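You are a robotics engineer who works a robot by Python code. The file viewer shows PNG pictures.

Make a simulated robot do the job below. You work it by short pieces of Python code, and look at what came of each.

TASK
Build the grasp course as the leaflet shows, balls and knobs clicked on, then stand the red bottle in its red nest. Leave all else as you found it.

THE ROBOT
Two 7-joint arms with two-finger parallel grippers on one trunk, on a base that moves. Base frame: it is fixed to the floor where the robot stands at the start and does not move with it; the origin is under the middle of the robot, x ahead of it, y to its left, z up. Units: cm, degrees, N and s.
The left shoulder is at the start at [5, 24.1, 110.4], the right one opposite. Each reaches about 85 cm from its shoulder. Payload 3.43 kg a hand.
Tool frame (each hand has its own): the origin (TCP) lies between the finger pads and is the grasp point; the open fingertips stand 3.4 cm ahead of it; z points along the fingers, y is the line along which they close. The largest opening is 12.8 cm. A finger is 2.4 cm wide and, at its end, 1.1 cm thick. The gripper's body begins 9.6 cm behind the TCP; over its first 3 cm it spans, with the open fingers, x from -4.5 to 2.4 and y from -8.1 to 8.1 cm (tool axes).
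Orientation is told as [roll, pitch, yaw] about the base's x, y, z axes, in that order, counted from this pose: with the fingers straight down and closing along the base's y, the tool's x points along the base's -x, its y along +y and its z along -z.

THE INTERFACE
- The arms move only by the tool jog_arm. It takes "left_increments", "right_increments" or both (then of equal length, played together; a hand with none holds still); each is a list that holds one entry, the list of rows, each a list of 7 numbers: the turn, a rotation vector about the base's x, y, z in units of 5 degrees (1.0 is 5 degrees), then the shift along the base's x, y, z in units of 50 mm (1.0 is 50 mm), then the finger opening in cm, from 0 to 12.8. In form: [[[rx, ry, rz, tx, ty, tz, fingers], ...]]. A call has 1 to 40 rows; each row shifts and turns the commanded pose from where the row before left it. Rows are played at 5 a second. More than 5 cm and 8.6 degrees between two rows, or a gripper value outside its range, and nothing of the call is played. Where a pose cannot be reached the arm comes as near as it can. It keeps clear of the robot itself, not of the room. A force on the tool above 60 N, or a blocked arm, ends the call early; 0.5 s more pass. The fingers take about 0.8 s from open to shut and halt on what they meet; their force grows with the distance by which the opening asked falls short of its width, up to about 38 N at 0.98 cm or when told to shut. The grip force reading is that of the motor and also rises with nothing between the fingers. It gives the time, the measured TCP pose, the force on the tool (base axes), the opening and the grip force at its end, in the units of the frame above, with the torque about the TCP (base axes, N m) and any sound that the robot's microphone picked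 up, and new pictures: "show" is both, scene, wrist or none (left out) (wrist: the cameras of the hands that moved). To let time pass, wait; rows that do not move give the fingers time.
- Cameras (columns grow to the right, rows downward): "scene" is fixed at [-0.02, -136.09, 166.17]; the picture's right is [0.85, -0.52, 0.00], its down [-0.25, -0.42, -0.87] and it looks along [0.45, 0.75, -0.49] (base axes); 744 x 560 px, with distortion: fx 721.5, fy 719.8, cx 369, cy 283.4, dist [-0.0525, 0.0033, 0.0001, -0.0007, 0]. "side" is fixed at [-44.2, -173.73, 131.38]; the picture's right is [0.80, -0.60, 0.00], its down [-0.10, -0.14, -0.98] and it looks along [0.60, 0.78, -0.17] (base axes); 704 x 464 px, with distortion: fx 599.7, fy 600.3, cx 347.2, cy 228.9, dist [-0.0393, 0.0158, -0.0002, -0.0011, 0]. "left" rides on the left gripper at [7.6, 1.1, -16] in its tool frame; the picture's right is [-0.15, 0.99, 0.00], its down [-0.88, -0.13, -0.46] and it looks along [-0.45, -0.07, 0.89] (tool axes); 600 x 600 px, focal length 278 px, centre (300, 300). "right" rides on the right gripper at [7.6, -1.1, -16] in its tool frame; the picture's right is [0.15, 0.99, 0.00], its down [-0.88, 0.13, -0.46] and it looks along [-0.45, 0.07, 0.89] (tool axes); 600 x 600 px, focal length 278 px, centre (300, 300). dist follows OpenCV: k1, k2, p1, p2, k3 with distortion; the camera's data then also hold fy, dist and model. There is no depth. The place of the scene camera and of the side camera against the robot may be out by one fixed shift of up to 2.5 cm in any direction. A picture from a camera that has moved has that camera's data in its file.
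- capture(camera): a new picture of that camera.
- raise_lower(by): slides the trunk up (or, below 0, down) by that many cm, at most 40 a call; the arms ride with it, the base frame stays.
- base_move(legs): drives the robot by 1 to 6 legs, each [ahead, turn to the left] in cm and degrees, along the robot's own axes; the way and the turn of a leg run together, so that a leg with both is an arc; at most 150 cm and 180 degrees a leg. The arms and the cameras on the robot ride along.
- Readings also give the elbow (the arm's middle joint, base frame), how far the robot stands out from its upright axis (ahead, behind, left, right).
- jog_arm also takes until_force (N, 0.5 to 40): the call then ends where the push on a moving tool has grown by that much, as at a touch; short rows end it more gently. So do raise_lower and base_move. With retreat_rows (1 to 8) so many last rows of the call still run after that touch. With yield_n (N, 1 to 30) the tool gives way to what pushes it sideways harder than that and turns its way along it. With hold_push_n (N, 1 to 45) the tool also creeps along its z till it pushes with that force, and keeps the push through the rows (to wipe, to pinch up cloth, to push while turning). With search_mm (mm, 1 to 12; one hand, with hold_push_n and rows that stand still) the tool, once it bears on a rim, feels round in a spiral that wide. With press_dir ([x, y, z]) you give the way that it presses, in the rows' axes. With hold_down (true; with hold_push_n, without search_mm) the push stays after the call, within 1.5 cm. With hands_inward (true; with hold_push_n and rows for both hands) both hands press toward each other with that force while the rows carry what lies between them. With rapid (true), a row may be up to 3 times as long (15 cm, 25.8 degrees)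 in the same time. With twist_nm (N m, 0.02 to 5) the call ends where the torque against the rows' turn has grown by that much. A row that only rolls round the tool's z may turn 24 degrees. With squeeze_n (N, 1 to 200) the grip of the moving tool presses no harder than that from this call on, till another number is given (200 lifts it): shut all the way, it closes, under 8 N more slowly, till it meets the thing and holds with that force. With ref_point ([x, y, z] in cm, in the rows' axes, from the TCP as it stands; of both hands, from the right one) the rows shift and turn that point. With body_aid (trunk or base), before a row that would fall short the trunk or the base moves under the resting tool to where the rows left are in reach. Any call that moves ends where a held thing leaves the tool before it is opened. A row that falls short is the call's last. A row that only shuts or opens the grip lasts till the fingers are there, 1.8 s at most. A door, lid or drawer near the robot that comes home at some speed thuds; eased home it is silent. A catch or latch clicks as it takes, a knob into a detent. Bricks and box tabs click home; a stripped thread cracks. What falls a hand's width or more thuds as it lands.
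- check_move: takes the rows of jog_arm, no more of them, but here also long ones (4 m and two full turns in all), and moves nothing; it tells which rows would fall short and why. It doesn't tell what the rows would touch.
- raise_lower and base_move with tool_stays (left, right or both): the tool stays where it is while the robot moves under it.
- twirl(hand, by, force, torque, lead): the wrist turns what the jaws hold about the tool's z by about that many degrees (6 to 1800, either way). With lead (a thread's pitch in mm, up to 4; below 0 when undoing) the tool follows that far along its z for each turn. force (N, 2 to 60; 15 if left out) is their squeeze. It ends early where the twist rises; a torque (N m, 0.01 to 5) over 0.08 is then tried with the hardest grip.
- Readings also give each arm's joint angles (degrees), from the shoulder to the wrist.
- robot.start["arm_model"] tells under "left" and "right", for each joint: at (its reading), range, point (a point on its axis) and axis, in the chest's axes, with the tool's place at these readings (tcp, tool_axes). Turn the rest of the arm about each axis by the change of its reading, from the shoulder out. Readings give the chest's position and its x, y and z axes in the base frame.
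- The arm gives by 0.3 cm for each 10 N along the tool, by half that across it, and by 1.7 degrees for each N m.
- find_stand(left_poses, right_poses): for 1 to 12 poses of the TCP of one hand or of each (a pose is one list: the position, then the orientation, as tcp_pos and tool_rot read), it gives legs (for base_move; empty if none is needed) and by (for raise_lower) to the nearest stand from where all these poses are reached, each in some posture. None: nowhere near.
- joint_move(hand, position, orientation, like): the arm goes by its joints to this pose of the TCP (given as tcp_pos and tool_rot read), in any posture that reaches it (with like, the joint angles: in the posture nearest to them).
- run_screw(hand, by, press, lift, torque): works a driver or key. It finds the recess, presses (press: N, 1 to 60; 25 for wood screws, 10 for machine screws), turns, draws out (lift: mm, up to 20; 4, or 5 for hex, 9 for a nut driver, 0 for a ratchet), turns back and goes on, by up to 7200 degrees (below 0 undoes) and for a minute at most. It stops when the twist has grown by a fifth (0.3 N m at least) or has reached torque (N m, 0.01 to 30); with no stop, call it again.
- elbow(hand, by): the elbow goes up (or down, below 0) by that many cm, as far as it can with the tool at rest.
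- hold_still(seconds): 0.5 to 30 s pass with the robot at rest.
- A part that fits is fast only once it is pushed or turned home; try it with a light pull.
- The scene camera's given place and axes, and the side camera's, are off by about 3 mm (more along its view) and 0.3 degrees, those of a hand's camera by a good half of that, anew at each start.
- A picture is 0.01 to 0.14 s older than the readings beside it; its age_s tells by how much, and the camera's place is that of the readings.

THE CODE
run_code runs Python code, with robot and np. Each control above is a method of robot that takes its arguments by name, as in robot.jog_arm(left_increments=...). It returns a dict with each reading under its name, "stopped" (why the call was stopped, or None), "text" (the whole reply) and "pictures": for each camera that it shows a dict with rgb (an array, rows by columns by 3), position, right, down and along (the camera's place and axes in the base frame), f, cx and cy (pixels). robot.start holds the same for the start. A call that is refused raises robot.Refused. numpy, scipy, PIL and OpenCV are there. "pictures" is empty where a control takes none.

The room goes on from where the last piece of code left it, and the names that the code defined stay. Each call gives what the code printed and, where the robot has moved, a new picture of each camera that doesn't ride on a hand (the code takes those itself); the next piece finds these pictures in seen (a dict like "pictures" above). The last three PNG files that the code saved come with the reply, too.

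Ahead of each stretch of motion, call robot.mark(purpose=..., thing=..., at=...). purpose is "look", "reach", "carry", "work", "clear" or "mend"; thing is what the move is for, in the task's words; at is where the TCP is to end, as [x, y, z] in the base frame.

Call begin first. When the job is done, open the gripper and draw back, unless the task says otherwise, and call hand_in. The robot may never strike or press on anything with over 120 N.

Request:
begin()

```text
The code runs in /workdir/runs/start0.
clock: 0.0
left_tcp_pos: [30.41, 2.27, 110.83]
left_tool_rot: [0.1, 0.0, 0.0]
left_contact_force: [-0.3, 0.0, -0.3]
left_torque: [-0.01, 0.03, 0.0]
left_gripper_width: 12.79
left_finger_force: 0.0
left_joint angles: [112.5, 14.1, -66.8, 102.7, -60.5, 110.9, -81.3]
left_elbow: [32.74, 29.69, 122.89]
right_tcp_pos: [39.71, -32.07, 113.82]
right_tool_rot: [0.0, 0.1, 0.0]
right_contact_force: [0.4, 0.0, 0.3]
right_torque: [0.0, 0.02, -0.03]
right_gripper_width: 12.82
right_finger_force: 0.1
right_joint angles: [-15.0, 137.4, 33.9, 93.3, -43.7, 96.3, -153.2]
right_elbow: [12.59, -44.22, 132.89]
trunk travel left (down, up): [-27.5, 12.6]
robot x, y, heading: [0.03, 0.14, 0.1]
stands out: [44.4, 28.0, 35.9, 51.7]
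chest position: [-0.02, -0.08, 110.45]
chest axes: [[1.0, 0.0, 0.0], [0.0, 1.0, 0.0], [0.0, 0.0, 1.0]]
at 0 s; pictures: scene, side
```

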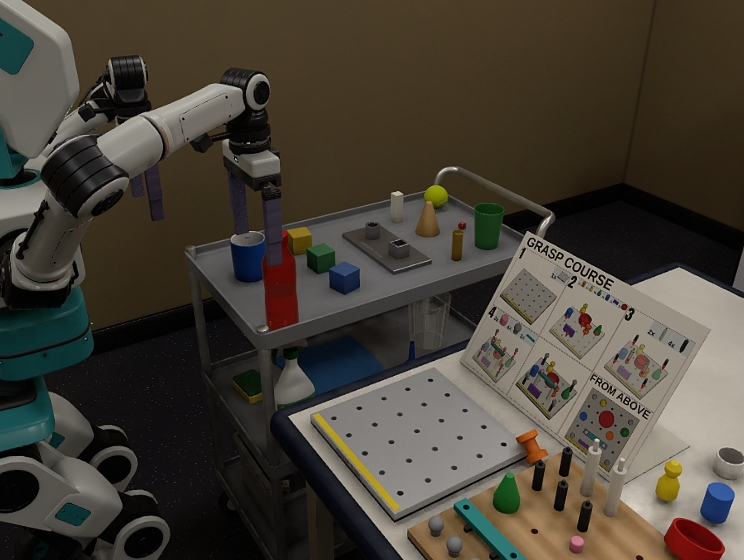

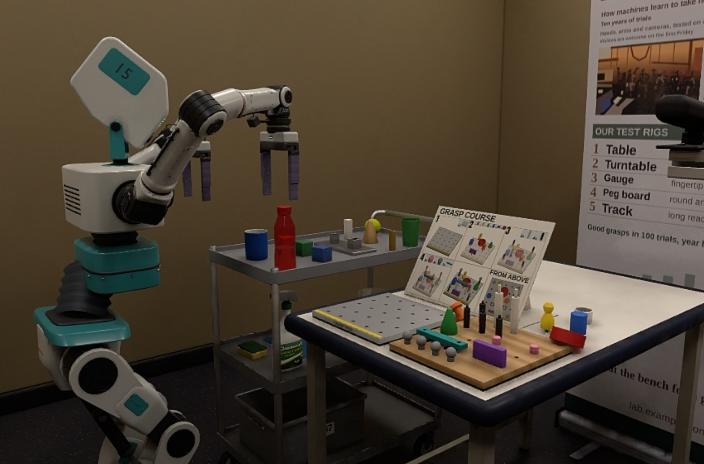

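```python
from PIL import Image
import cv2, os
print(os.getcwd())
print(robot.start.keys())
print(robot.start['arm_model'])
pics={}
for c in ['scene','side','left','right']:
    r=robot.capture(camera=c)
    pics[c]=r['pictures'][c]
    print(c,{k:v for k,v in pics[c].items() if k!='rgb'})
    Image.fromarray(pics[c]['rgb']).save(f'{c}0.png')
im=Image.fromarray(pics['scene']['rgb']).crop((440,220,744,500)).resize((1216,1120),Image.LANCZOS); im.save('leaf.png')
```

```text
/workdir/runs/start0
dict_keys(['stopped', 'text', 'clock', 'left_tcp_pos', 'left_tool_rot', 'left_contact_force', 'left_torque', 'left_gripper_width', 'left_finger_force', 'left_joint angles', 'left_elbow', 'right_tcp_pos', 'right_tool_rot', 'right_contact_force', 'right_torque', 'right_gripper_width', 'right_finger_force', 'right_joint angles', 'right_elbow', 'trunk travel left (down, up)', 'robot x, y, heading', 'stands out', 'chest position', 'chest axes', 'pictures', 'arm_model'])
{'left': {'at': [112.47, 14.1, -66.79, 102.68, -60.47, 110.92, -81.26], 'range': [[-66.0, 170.0], [-23.0, 147.0], [-147.0, 147.0], [2.0, 144.0], [-164.0, 164.0], [-115.0, 115.0], [-172.0, 172.0]], 'point': [[5.0, 17.68, 0.0], [5.0, 24.12, 0.0], [13.33, 26.38, 3.45], [32.9, 29.88, 12.39], [33.31, 21.11, 16.74], [30.41, 2.27, 24.04], [30.41, 2.27, 18.54]], 'axis': [[0.0, -1.0, 0.0], [-0.3822, 0.0, 0.9241], [-0.8962, -0.2436, -0.3707], [0.44, -0.3823, -0.8125], [0.142, 0.9231, -0.3574], [0.9884, -0.152, 0.0001], [0.0, 0.0005, 1.0]], 'slides': [False, False, False, False, False, False, False], 'tcp': [30.41, 2.26, 0.44], 'tool_axes': [[-1.0, 0.0, 0.0], [0.0, 1.0, -0.0005], [0.0, -0.0005, -1.0]]}, 'right': {'at': [-14.96, 137.38, 33.87, 93.27, -43.71, 96.28, -153.21], 'range': [[-66.0, 170.0], [-23.0, 147.0], [-147.0, 147.0],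 [2.0, 144.0], [-164.0, 164.0], [-115.0, 115.0], [-172.0, 172.0]], 'point': [[5.0, -17.67, 0.0], [5.0, -24.11, 0.0], [6.77, -30.41, 6.61], [12.69, -44.29, 22.34], [21.69, -41.29, 24.83], [39.79, -32.15, 27.06], [39.79, -32.15, 21.56]], 'axis': [[0.0, -1.0, 0.0], [-0.9661, 0.0, 0.2581], [0.1899, -0.6771, 0.7109], [-0.3933, 0.611, 0.687], [0.8873, 0.4481, 0.1094], [-0.4508, 0.8926, 0.0001], [0.0, 0.0002, -1.0]], 'slides': [False, False, False, False, False, False, False], 'tcp': [39.79, -32.14, 3.46], 'tool_axes': [[-1.0, -0.0002, 0.0], [-0.0002, 1.0, 0.0002], [0.0, 0.0002, -1.0]]}}
scene {'position': array([-2.0000e-02, -1.3609e+02,  1.6617e+02]), 'right': array([ 0.8548, -0.5189,  0.    ]), 'down': array([-0.2534, -0.4175, -0.8726]), 'along': array([ 0.4528,  0.746 , -0.4884]), 'f': 721.5, 'cx': 369.0, 'cy': 283.4, 'fy': 719.8, 'dist': array([-0.0525,  0.0033,  0.0001, -0.0007,  0.    ]), 'model': 'radial', 'age_s': 0.091}
side {'position': array([ -44.2 , -173.73,  131.38]), 'right': array([ 0.7965, -0.6047,  0.    ]), 'down': array([-0.1044, -0.1375, -0.985 ]), 'along': array([ 0.5956,  0.7845, -0.1726]), 'f': 599.7, 'cx': 347.2, 'cy': 228.9, 'fy': 600.3, 'dist': array([-0.0393,  0.0158, -0.0002, -0.0011,  0.    ]), 'model': 'radial', 'age_s': 0.118}
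left {'position': array([ 22.72,   3.43, 126.83]), 'right': array([ 0.1464,  0.9892, -0.0017]), 'down': array([ 0.8809, -0.1296,  0.4551]), 'along': array([ 0.45  , -0.0681, -0.8905]), 'f': 278.2, 'cx': 300.0, 'cy': 300.0, 'age_s': 0.109}
right {'position': array([ 32.29, -33.21, 129.81]), 'right': array([-0.1468,  0.9892, -0.0011]), 'down': array([0.8812, 0.1313, 0.4542]), 'along': array([ 0.4494,  0.0657, -0.8909]), 'f': 278.2, 'cx': 300.0, 'cy': 300.0, 'age_s': 0.103}
at 0 s; pictures: left0.png, right0.png, leaf.png
```

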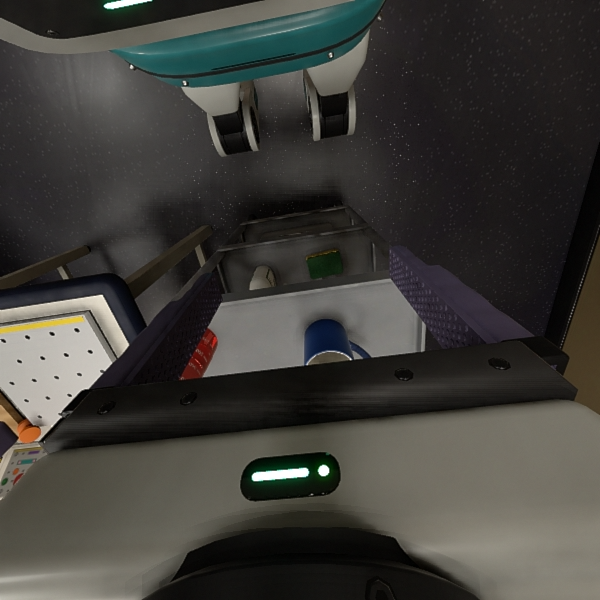

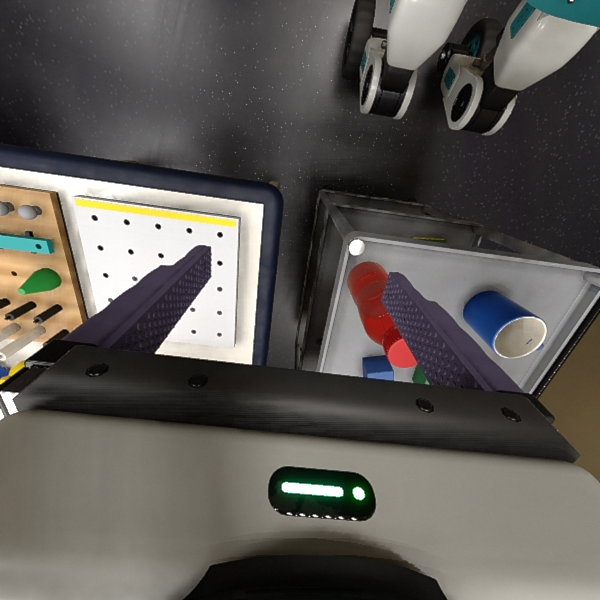

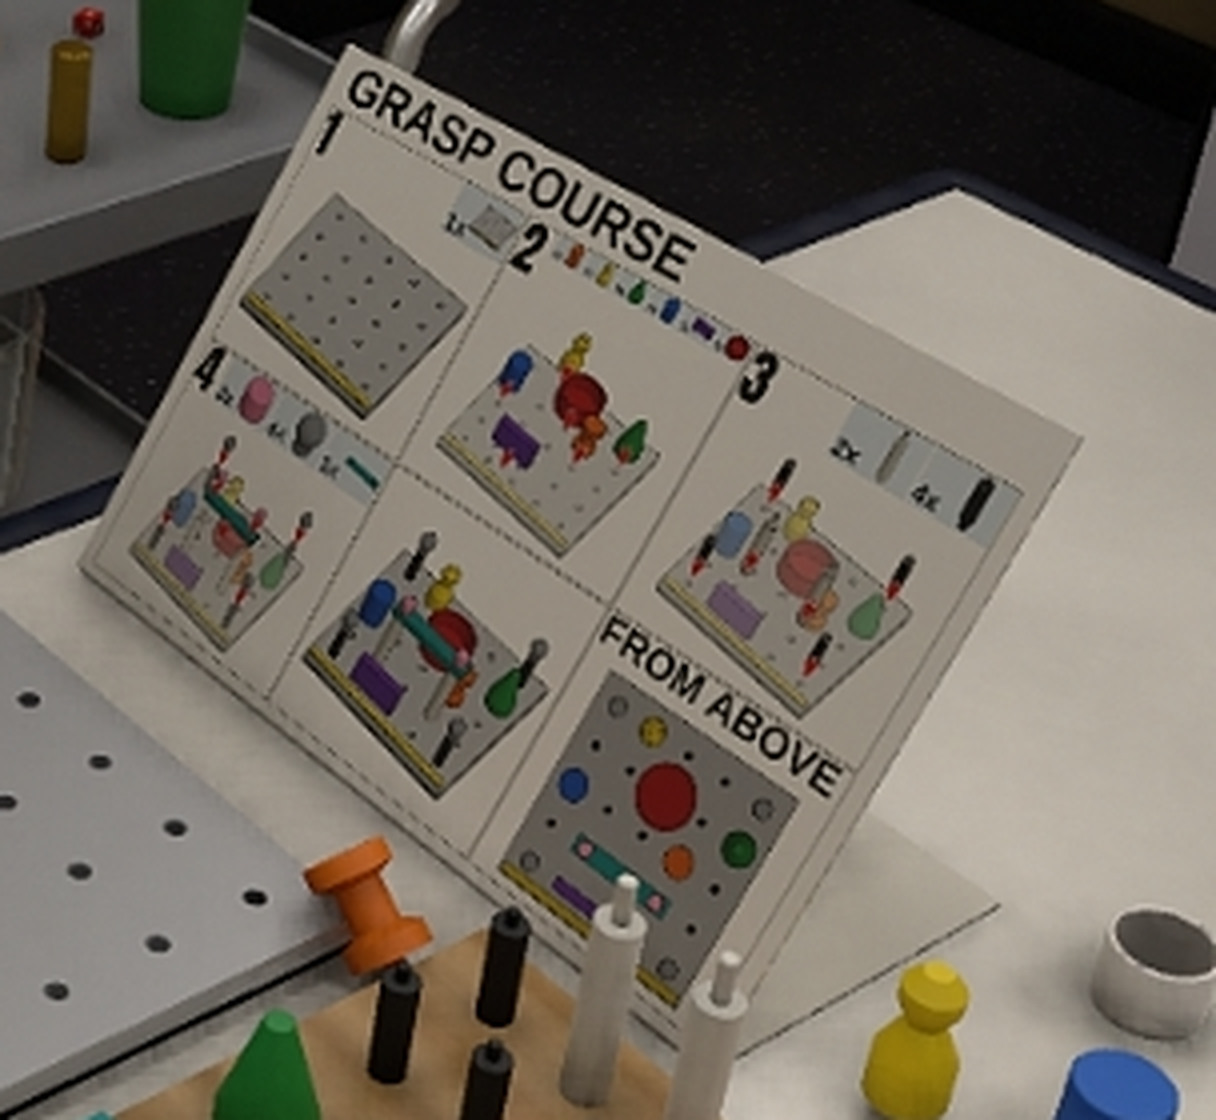

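```python
def avg(c,n=8):
    ps=[robot.capture(camera=c)['pictures'][c] for _ in range(n)]
    p=dict(ps[-1]); p['rgb']=np.clip(np.mean([q['rgb'].astype(float) for q in ps],0)+.5,0,255).astype(np.uint8)
    return p
def crop(p,box,s,name,gain=1.0,grid=0):
    a=p['rgb'] if isinstance(p,dict) else p
    x0,y0,x1,y1=box
    im=Image.fromarray(a).crop(box).resize((int((x1-x0)*s),int((y1-y0)*s)),Image.BICUBIC)
    a=np.array(im).astype(float)
    a=(255*(a/255)**(1/gain)).clip(0,255).astype(np.uint8).copy()
    if grid:
        for x in range((x0//grid+1)*grid,x1,grid):
            X=int((x-x0+.5)*s); cv2.line(a,(X,0),(X,10),(255,255,0),1); cv2.putText(a,str(x),(X-12,22),0,.4,(255,255,0),1)
        for y in range((y0//grid+1)*grid,y1,grid):
            Y=int((y-y0+.5)*s); cv2.line(a,(0,Y),(10,Y),(255,255,0),1); cv2.putText(a,str(y),(12,Y+4),0,.4,(255,255,0),1)
    Image.fromarray(a).save(name)
S0=avg('scene',12); D0=avg('side',12); R0=avg('right',8); L0=avg('left',4)
crop(S0,(290,350,744,560),3,'a.png',1.3,20)
crop(D0,(290,260,620,410),4.5,'b.png',1.3,20)
crop(R0,(0,140,300,420),4,'c.png',1.0,20)
```

```text
at 0 s; pictures: a.png, b.png, c.png
```

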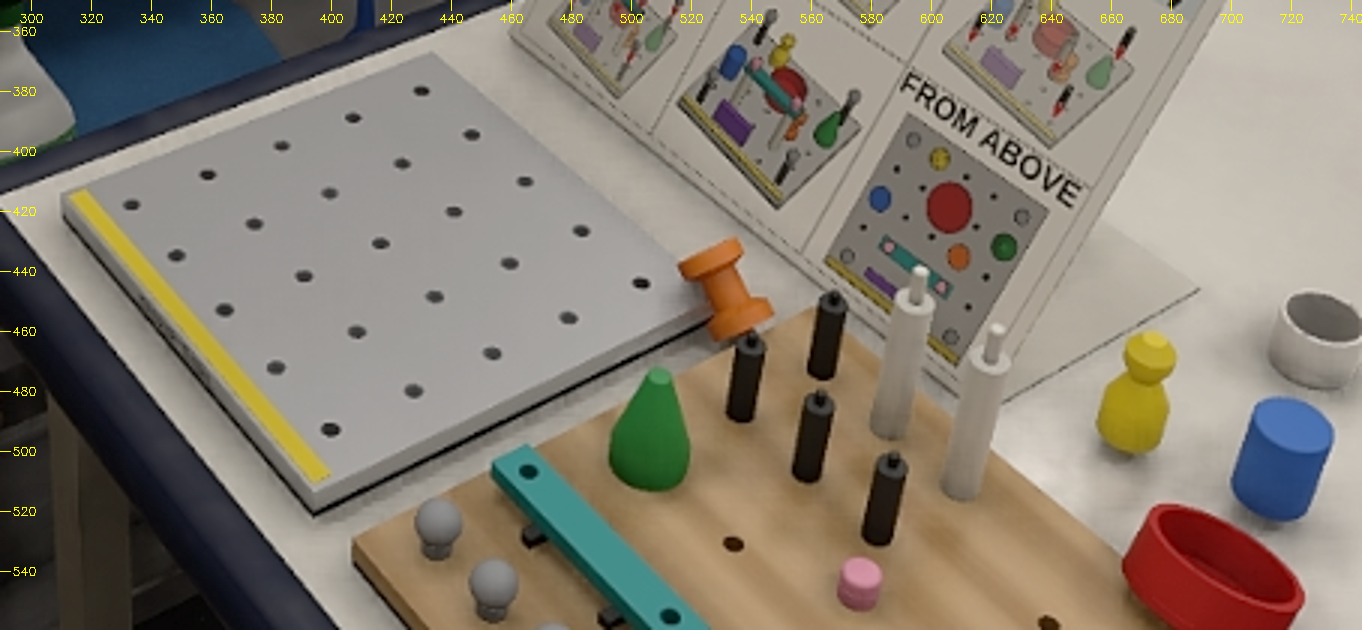

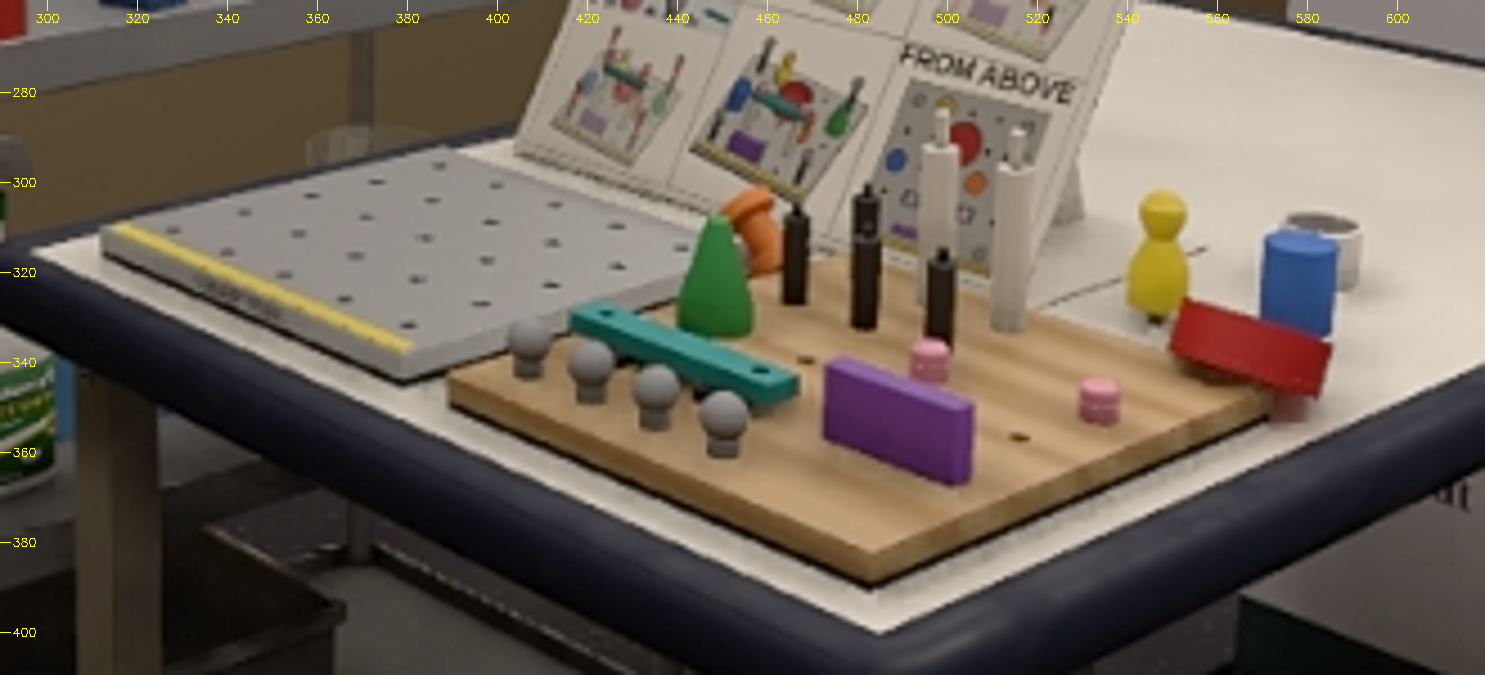

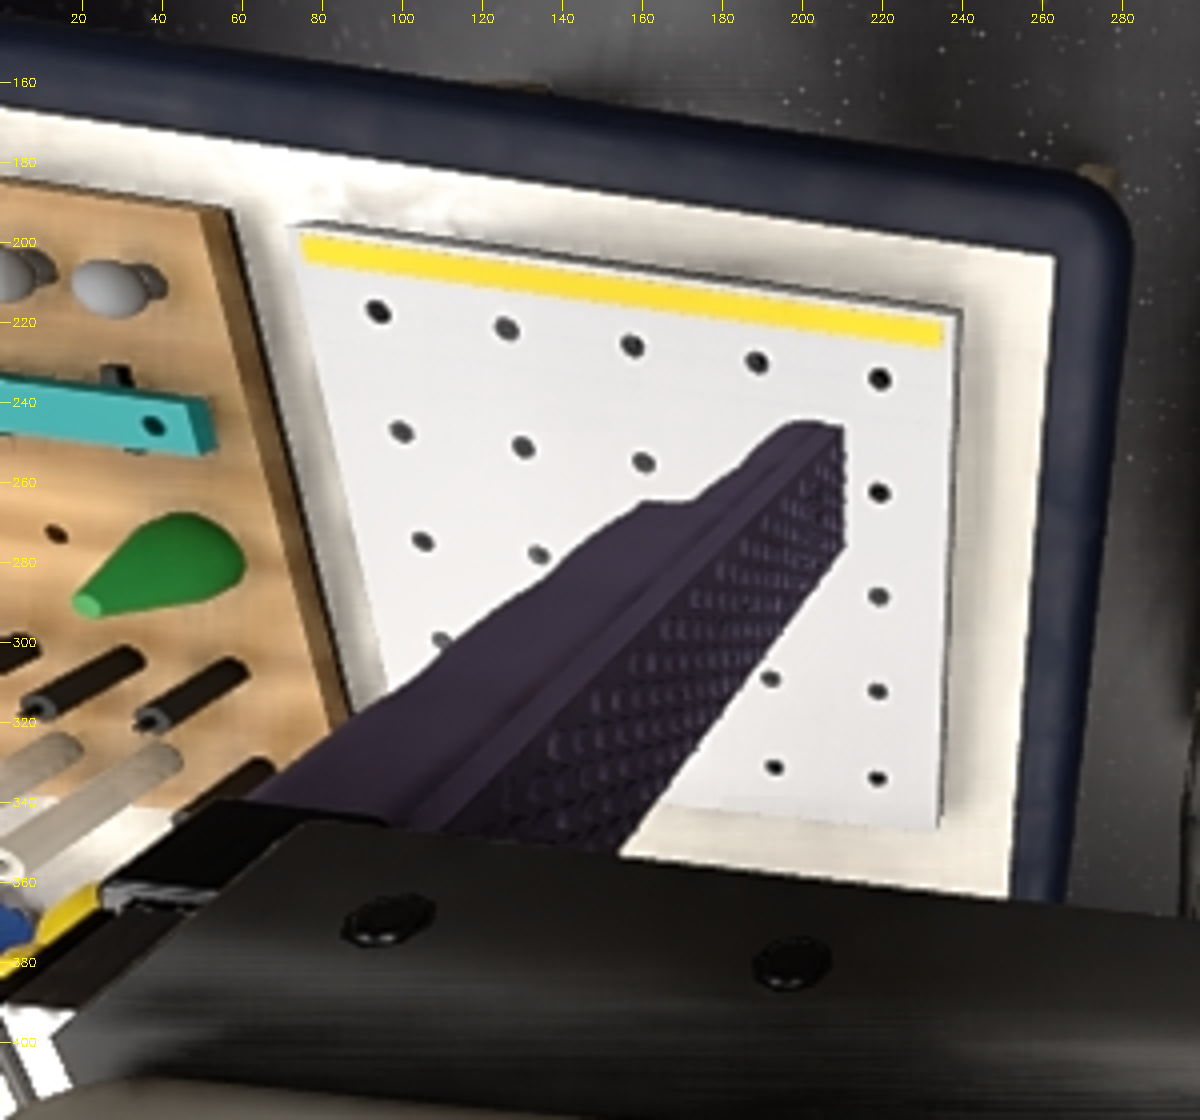

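```python
from scipy.optimize import least_squares
from scipy.spatial.transform import Rotation as Rot
def K(p): return np.array([[p['f'],0,p['cx']],[0,p.get('fy',p['f']),p['cy']],[0,0,1.]])
def Rm(p):
    R=np.array([p['right'],p['down'],p['along']],float); U,_,V=np.linalg.svd(R); return U@V
def dist(p): return np.array(p.get('dist',np.zeros(5)),float)
def ray(p,uv):
    n=cv2.undistortPoints(np.array([[uv]],float),K(p),dist(p))[0,0]
    d=Rm(p).T@np.array([n[0],n[1],1.]); return np.array(p['position'],float),d/np.linalg.norm(d)
def proj(p,X):
    X=np.atleast_2d(np.array(X,float)); c=(X-p['position'])@Rm(p).T
    u,_=cv2.projectPoints(c,np.zeros(3),np.zeros(3),K(p),dist(p)); u=u[:,0]
    return u if len(u)>1 else u[0]
def onz(p,uv,z):
    o,d=ray(p,uv); return o+d*(z-o[2])/d[2]
def tri(*obs):
    A=np.zeros((3,3));b=np.zeros(3)
    for p,uv in obs:
        o,d=ray(p,uv); M=np.eye(3)-np.outer(d,d); A+=M;b+=M@o
    X=np.linalg.solve(A,b)
    return X,[np.round(proj(p,X)-uv,1) for p,uv in obs]
np.set_printoptions(precision=2,suppress=True,linewidth=160)
src=np.float32([[440+350/4,220+45/4],[440+1083/4,220+438/4],[440+735/4,220+1075/4],[440+80/4,220+568/4]])-0.375
H=cv2.getPerspectiveTransform(src,np.float32([[20,20],[1420,20],[1420,1060],[20,1060]]))
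w=cv2.warpPerspective(S0['rgb'],H,(1440,1080),flags=cv2.INTER_LANCZOS4)
w=(255*(w/255.)**(1/1.3)).astype(np.uint8)
Image.fromarray(w).save('a.png')
crop(D0,(200,190,440,300),5,'b.png',1.3,20)
crop(S0,(180,170,560,350),3.5,'c.png',1.3,20)
```

```text
at 0 s; pictures: a.png, b.png, c.png
```

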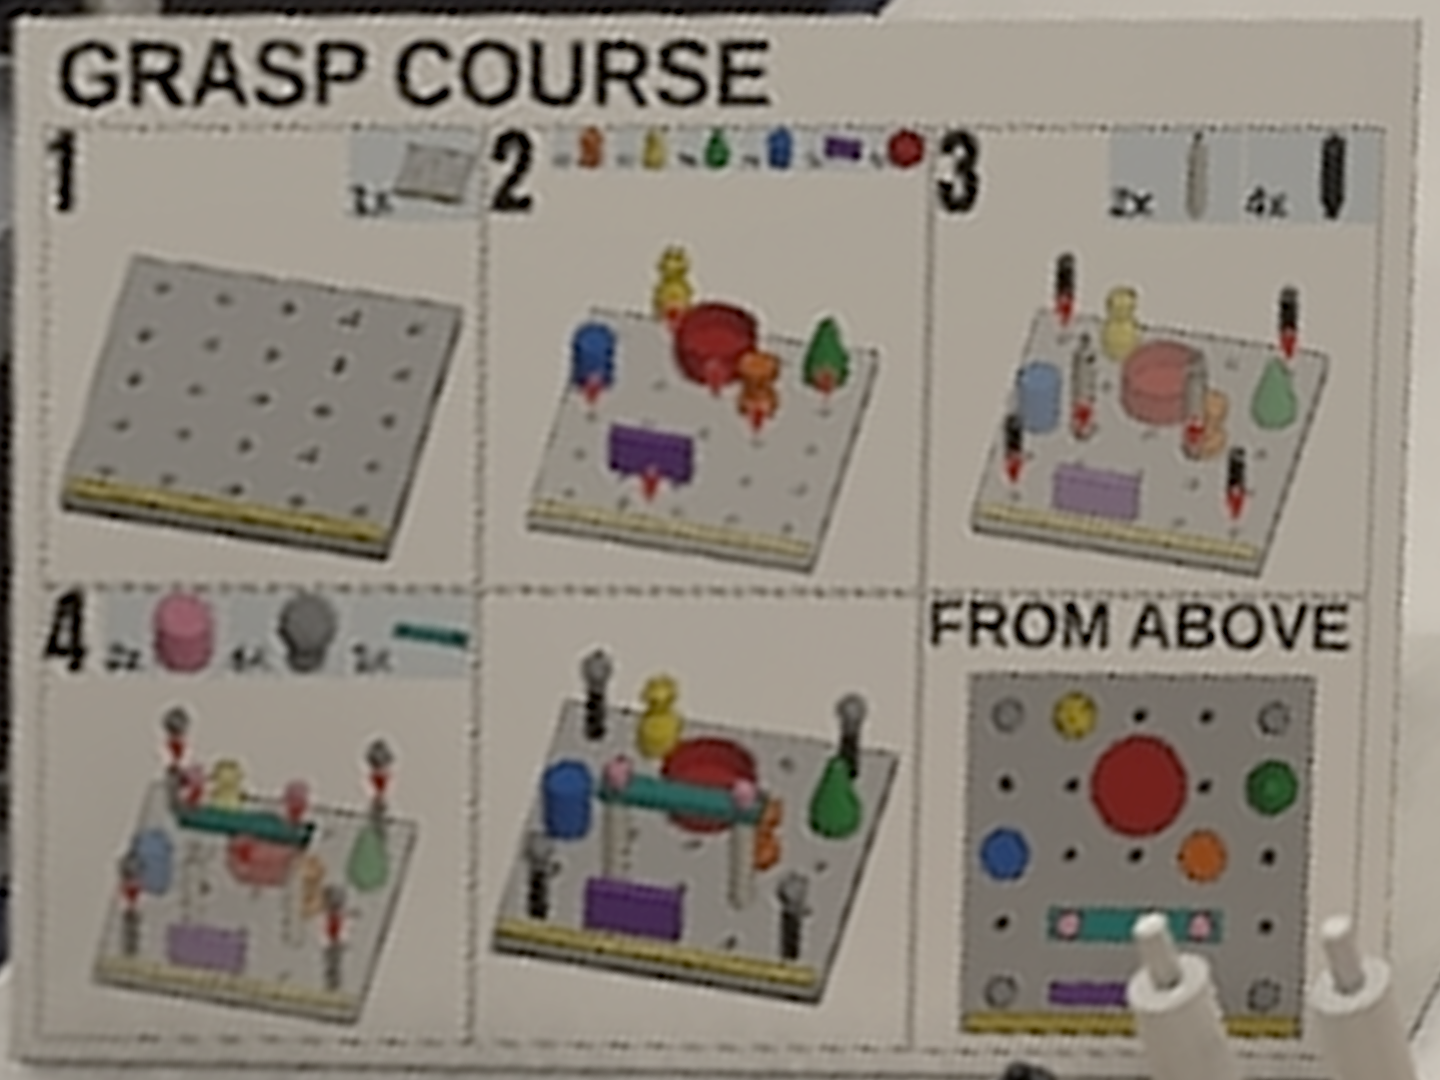

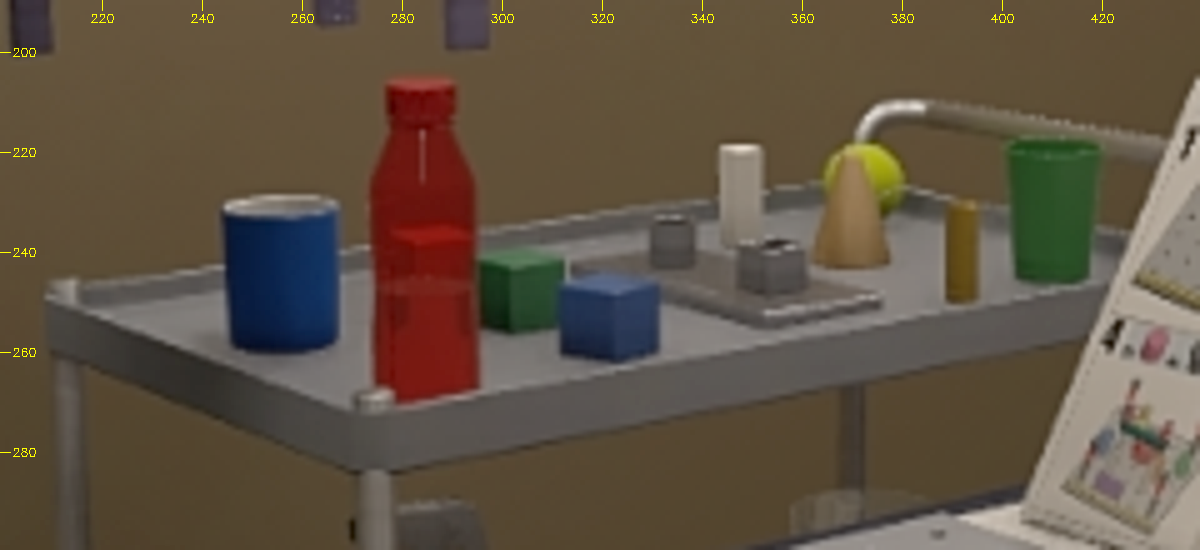

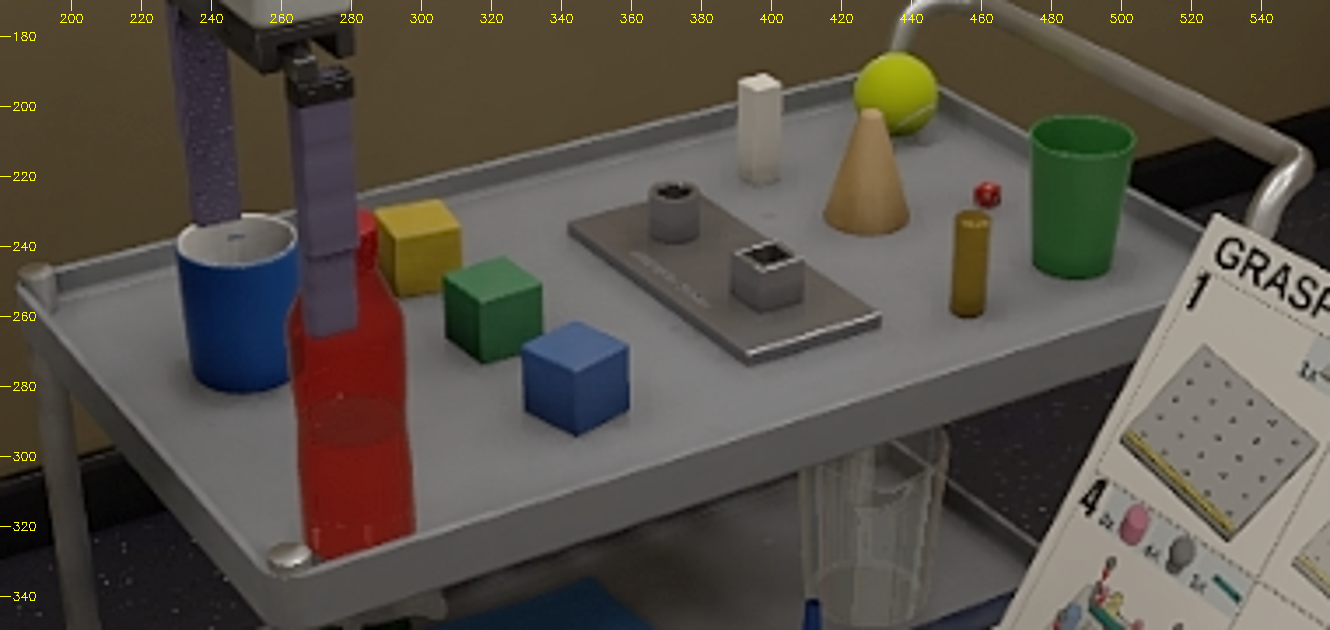

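```python
def blob(p,uv,r=5,dark=True):
    g=p['rgb'].astype(float).mean(2)
    u,v=uv
    for it in range(3):
        x0,y0=int(round(u))-r,int(round(v))-r
        w=g[y0:y0+2*r+1,x0:x0+2*r+1]
        bg=np.median(np.r_[w[0],w[-1],w[:,0],w[:,-1]])
        d=(bg-w) if dark else (w-bg)
        d=np.clip(d-0.2*d.max(),0,None)
        yy,xx=np.mgrid[0:2*r+1,0:2*r+1]
        u=x0+(d*xx).sum()/d.sum(); v=y0+(d*yy).sum()/d.sum()
    return np.array([u,v])
def homog(c4): return cv2.getPerspectiveTransform(np.float32([[0,0],[0,4],[4,4],[4,0]]),np.float32(c4))
def hp(H,r,c): x=H@[r,c,1.]; return x[:2]/x[2]
HS=homog([[333.5,417.7],[399.8,492.3],[503.2,443.5],[430,380]])
HD=homog([[328,310.6],[380,331.6],[440.8,314.5],[387,296.2]])
obsS={(r,c):blob(S0,hp(HS,r,c),5) for r in range(5) for c in range(5)}
obsD={(r,c):blob(D0,hp(HD,r,c),3) for r in range(5) for c in range(5) if r>0 and (r,c)!=(4,4)}
obsR={k:blob(R0,v,4) for k,v in {(0,0):(219.5,234),(0,1):(188.7,230),(0,2):(157.7,226),(0,3):(126.3,221.6),(0,4):(94,217.5),(1,0):(219.3,262.5),(1,2):(160.5,255),(1,3):(130.5,251),(1,4):(100,247.3),(2,0):(219,288.5),(2,4):(105.3,274.7),(3,0):(219,312),(4,0):(219,334),(4,1):(193.3,331)}.items()}
for k in [(1,0),(4,0),(1,4),(2,4),(4,1)]:
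    print(k,tri((S0,obsS[k]),(D0,obsD[k])),tri((S0,obsS[k]),(R0,obsR[k])))
def hole(b,r,c):
    x,y,z,a,s=b[:5]; a=np.radians(a)
    u=(r-2)*s; v=-(c-2)*s
    return np.array([x+u*np.cos(a)-v*np.sin(a),y+u*np.sin(a)+v*np.cos(a),z])
def shifted(p,d,rv=(0,0,0)):
    q=dict(p); q['position']=np.array(p['position'])+d
    R=Rot.from_rotvec(np.radians(rv)).as_matrix()
    for k in ['right','down','along']: q[k]=R@np.array(p[k])
    return q
def res(x):
    b=x[:5]; sh=x[5:8]
    S=shifted(S0,sh+x[8:11],x[11:14]); D=shifted(D0,sh+x[14:17],x[17:20]); R=shifted(R0,x[20:23],x[23:26])
    o=[]
    for P,ob in ((S,obsS),(D,obsD),(R,obsR)):
        ks=list(ob); o.append(((proj(P,[hole(b,*k) for k in ks])-np.array([ob[k] for k in ks]))/0.25).ravel())
    o+= [sh/1.5,x[8:11]/.3,x[11:14]/.3,x[14:17]/.3,x[17:20]/.3,x[20:23]/.17,x[23:26]/.17]
    return np.concatenate(o)
s=least_squares(res,np.r_[45,-58,78,0,5.5,np.zeros(21)])
print(s.x,np.sqrt(np.mean(s.fun**2)))
print(np.sqrt(np.diag(np.linalg.inv(s.jac.T@s.jac))))
```

```text
(1, 0) (array([ 52.57, -45.25,  81.11]), [array([-1.6, -0.5]), array([1.1, 0.3])]) (array([ 52.11, -45.6 ,  81.03]), [array([-2.8,  1.7]), array([-0.9,  3.2])])
(4, 0) (array([ 68.38, -45.43,  81.53]), [array([-2.3, -0.6]), array([1.5, 0.3])]) (array([ 68.34, -45.46,  80.84]), [array([-2.5,  2.4]), array([-0.7,  3.1])])
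(1, 4) (array([ 52.63, -67.12,  81.27]), [array([-1.8, -0.5]), array([1.2, 0.2])]) (array([ 52.43, -67.12,  80.81]), [array([-2.9,  2.1]), array([-0.9,  3.1])])
(2, 4) (array([ 58.11, -66.94,  81.14]), [array([-1.7, -0.4]), array([1.1, 0.2])]) (array([ 57.82, -67.07,  80.8 ]), [array([-2.7,  2.2]), array([-0.9,  3. ])])
(4, 1) (array([ 68.78, -50.57,  81.18]), [array([-1.7, -0.4]), array([1.1, 0.2])]) (array([ 68.42, -50.84,  80.82]), [array([-2.5,  2.5]), array([-0.7,  3.1])])
[ 57.37 -56.33  80.11   0.68   5.41  -0.66   0.09  -0.56  -0.01  -0.02  -0.01  -0.22   0.04   0.16  -0.02   0.02  -0.01  -0.19   0.1   -0.19   0.01  -0.
   0.01   0.1    0.01   0.04] 0.4582116699755489
[0.28 0.26 0.4  0.14 0.04 0.53 0.84 0.37 0.27 0.26 0.27 0.09 0.09 0.15 0.27 0.27 0.27 0.11 0.13 0.14 0.17 0.17 0.17 0.13 0.13 0.13]
at 0 s; pictures: none, as the robot has not moved
```

```python
x=s.x; B=x[:5].copy(); sh=x[5:8]
S=shifted(S0,sh+x[8:11],x[11:14]); D=shifted(D0,sh+x[14:17],x[17:20]); R=shifted(R0,x[20:23],x[23:26])
crop(S0,(480,415,640,560),8,'a.png',1.4,10)
crop(D0,(390,275,530,395),9,'b.png',1.4,10)
crop(S0,(634,430,744,560),8,'c.png',1.4,10)
```

```text
at 0 s; pictures: a.png, b.png, c.png
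```

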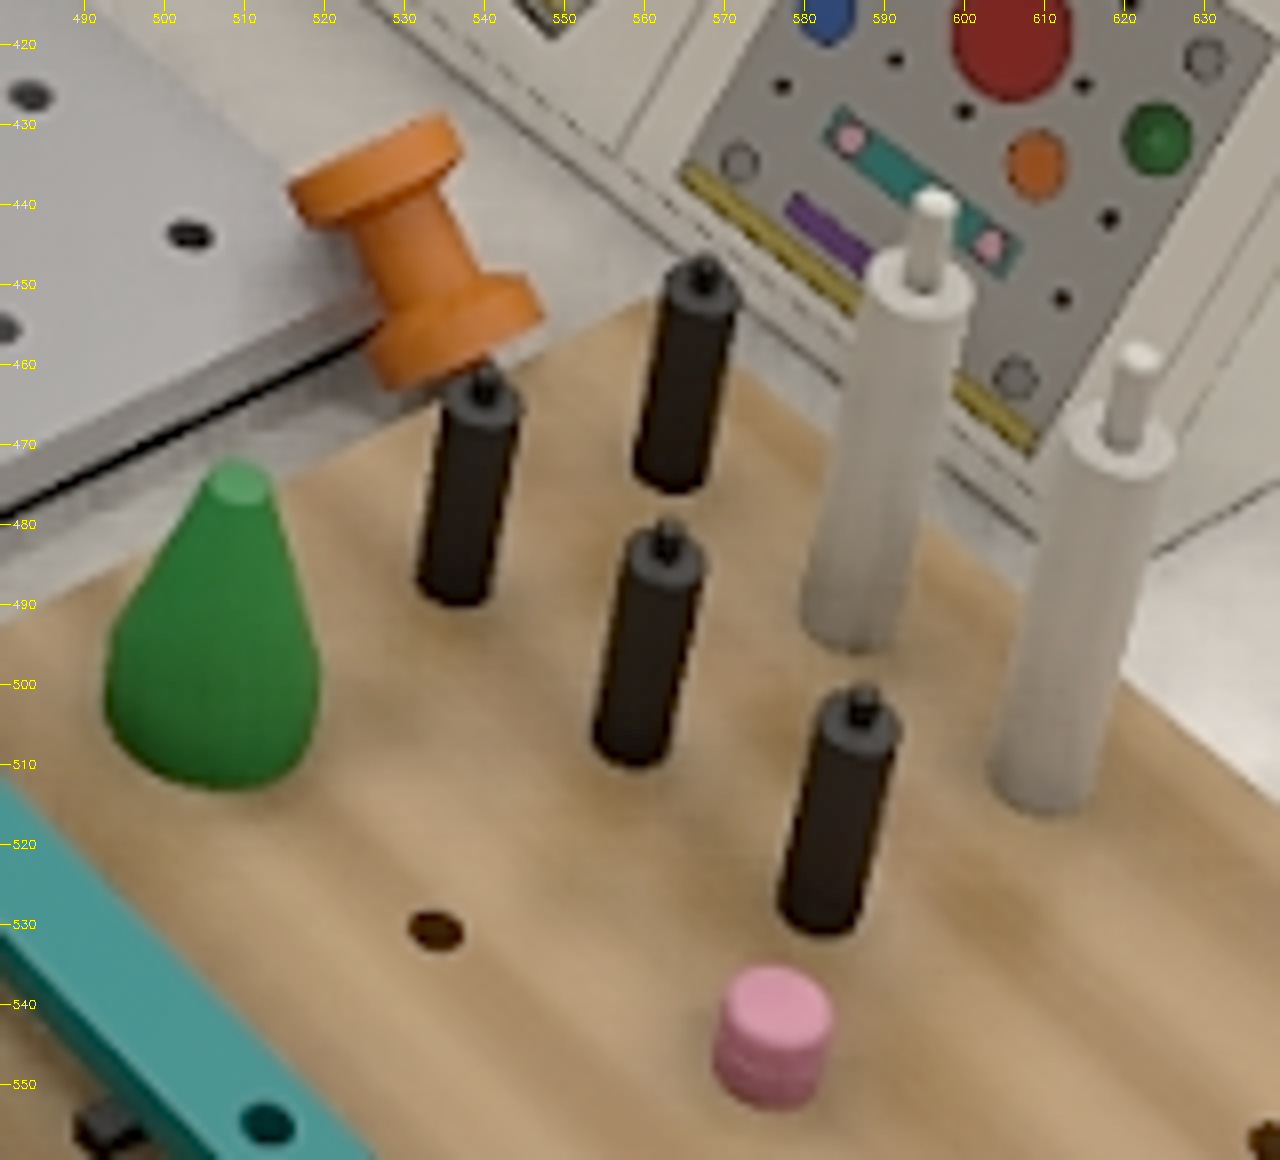

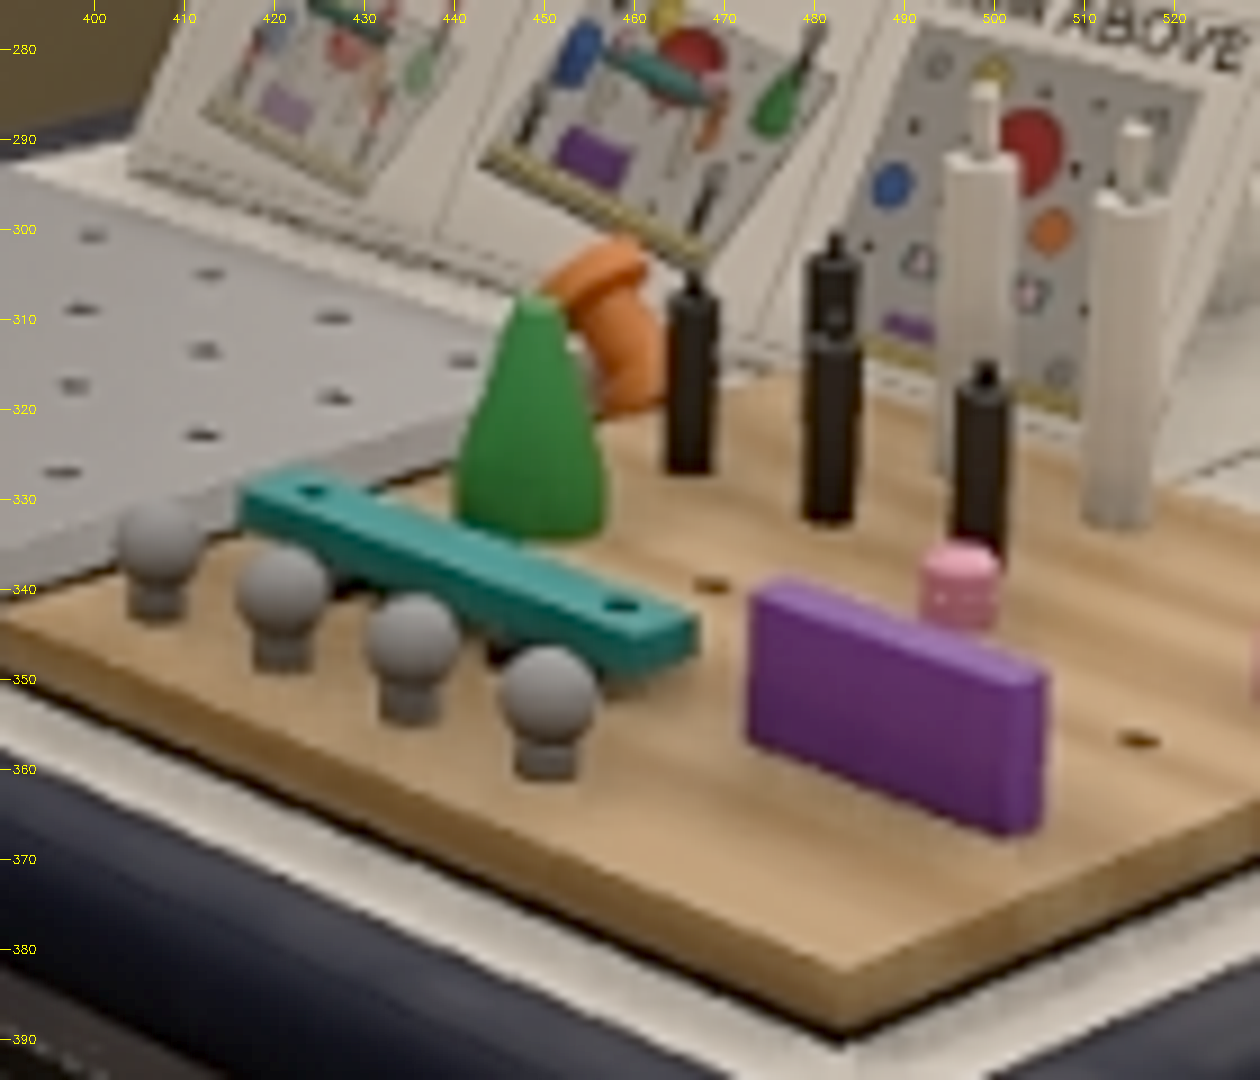

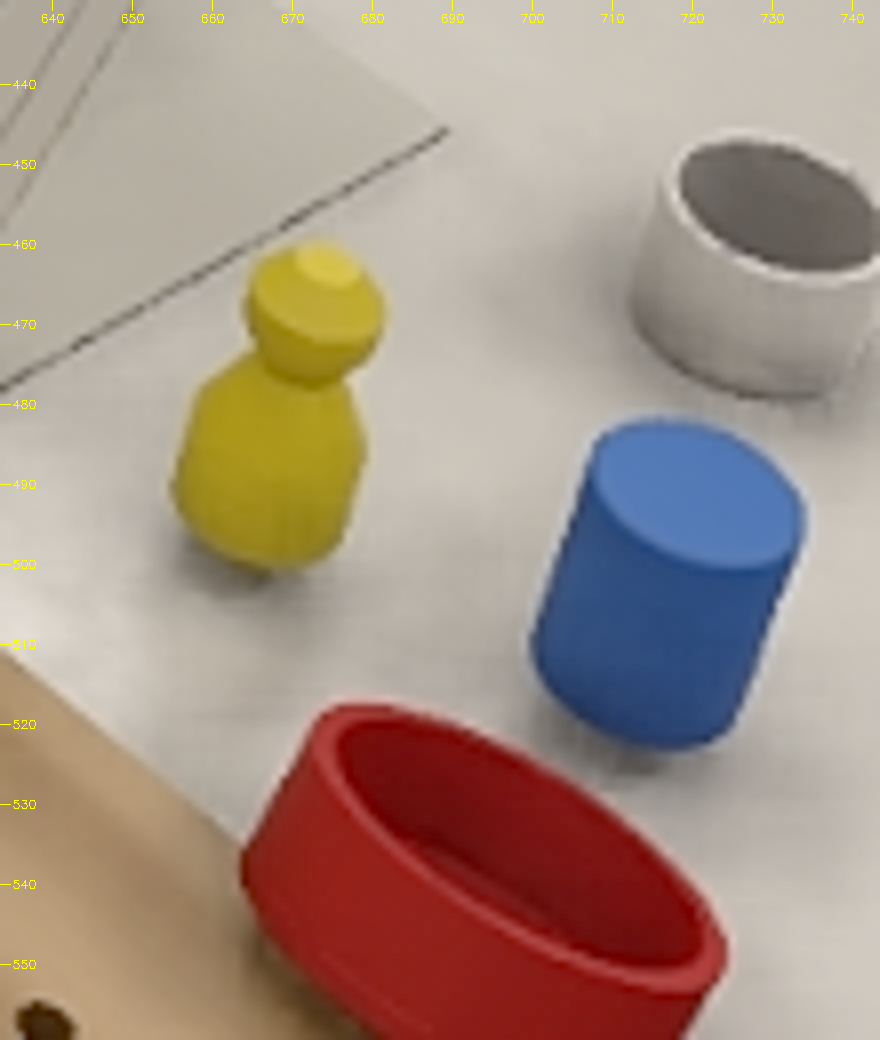

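```python
crop(D0,(510,285,610,370),11,'a.png',1.4,10)
crop(S0,(395,480,545,560),8,'b.png',1.4,10)
crop(L0,(0,380,100,500),8,'c.png',1.2,10)
```

```text
at 0 s; pictures: a.png, b.png, c.png
```

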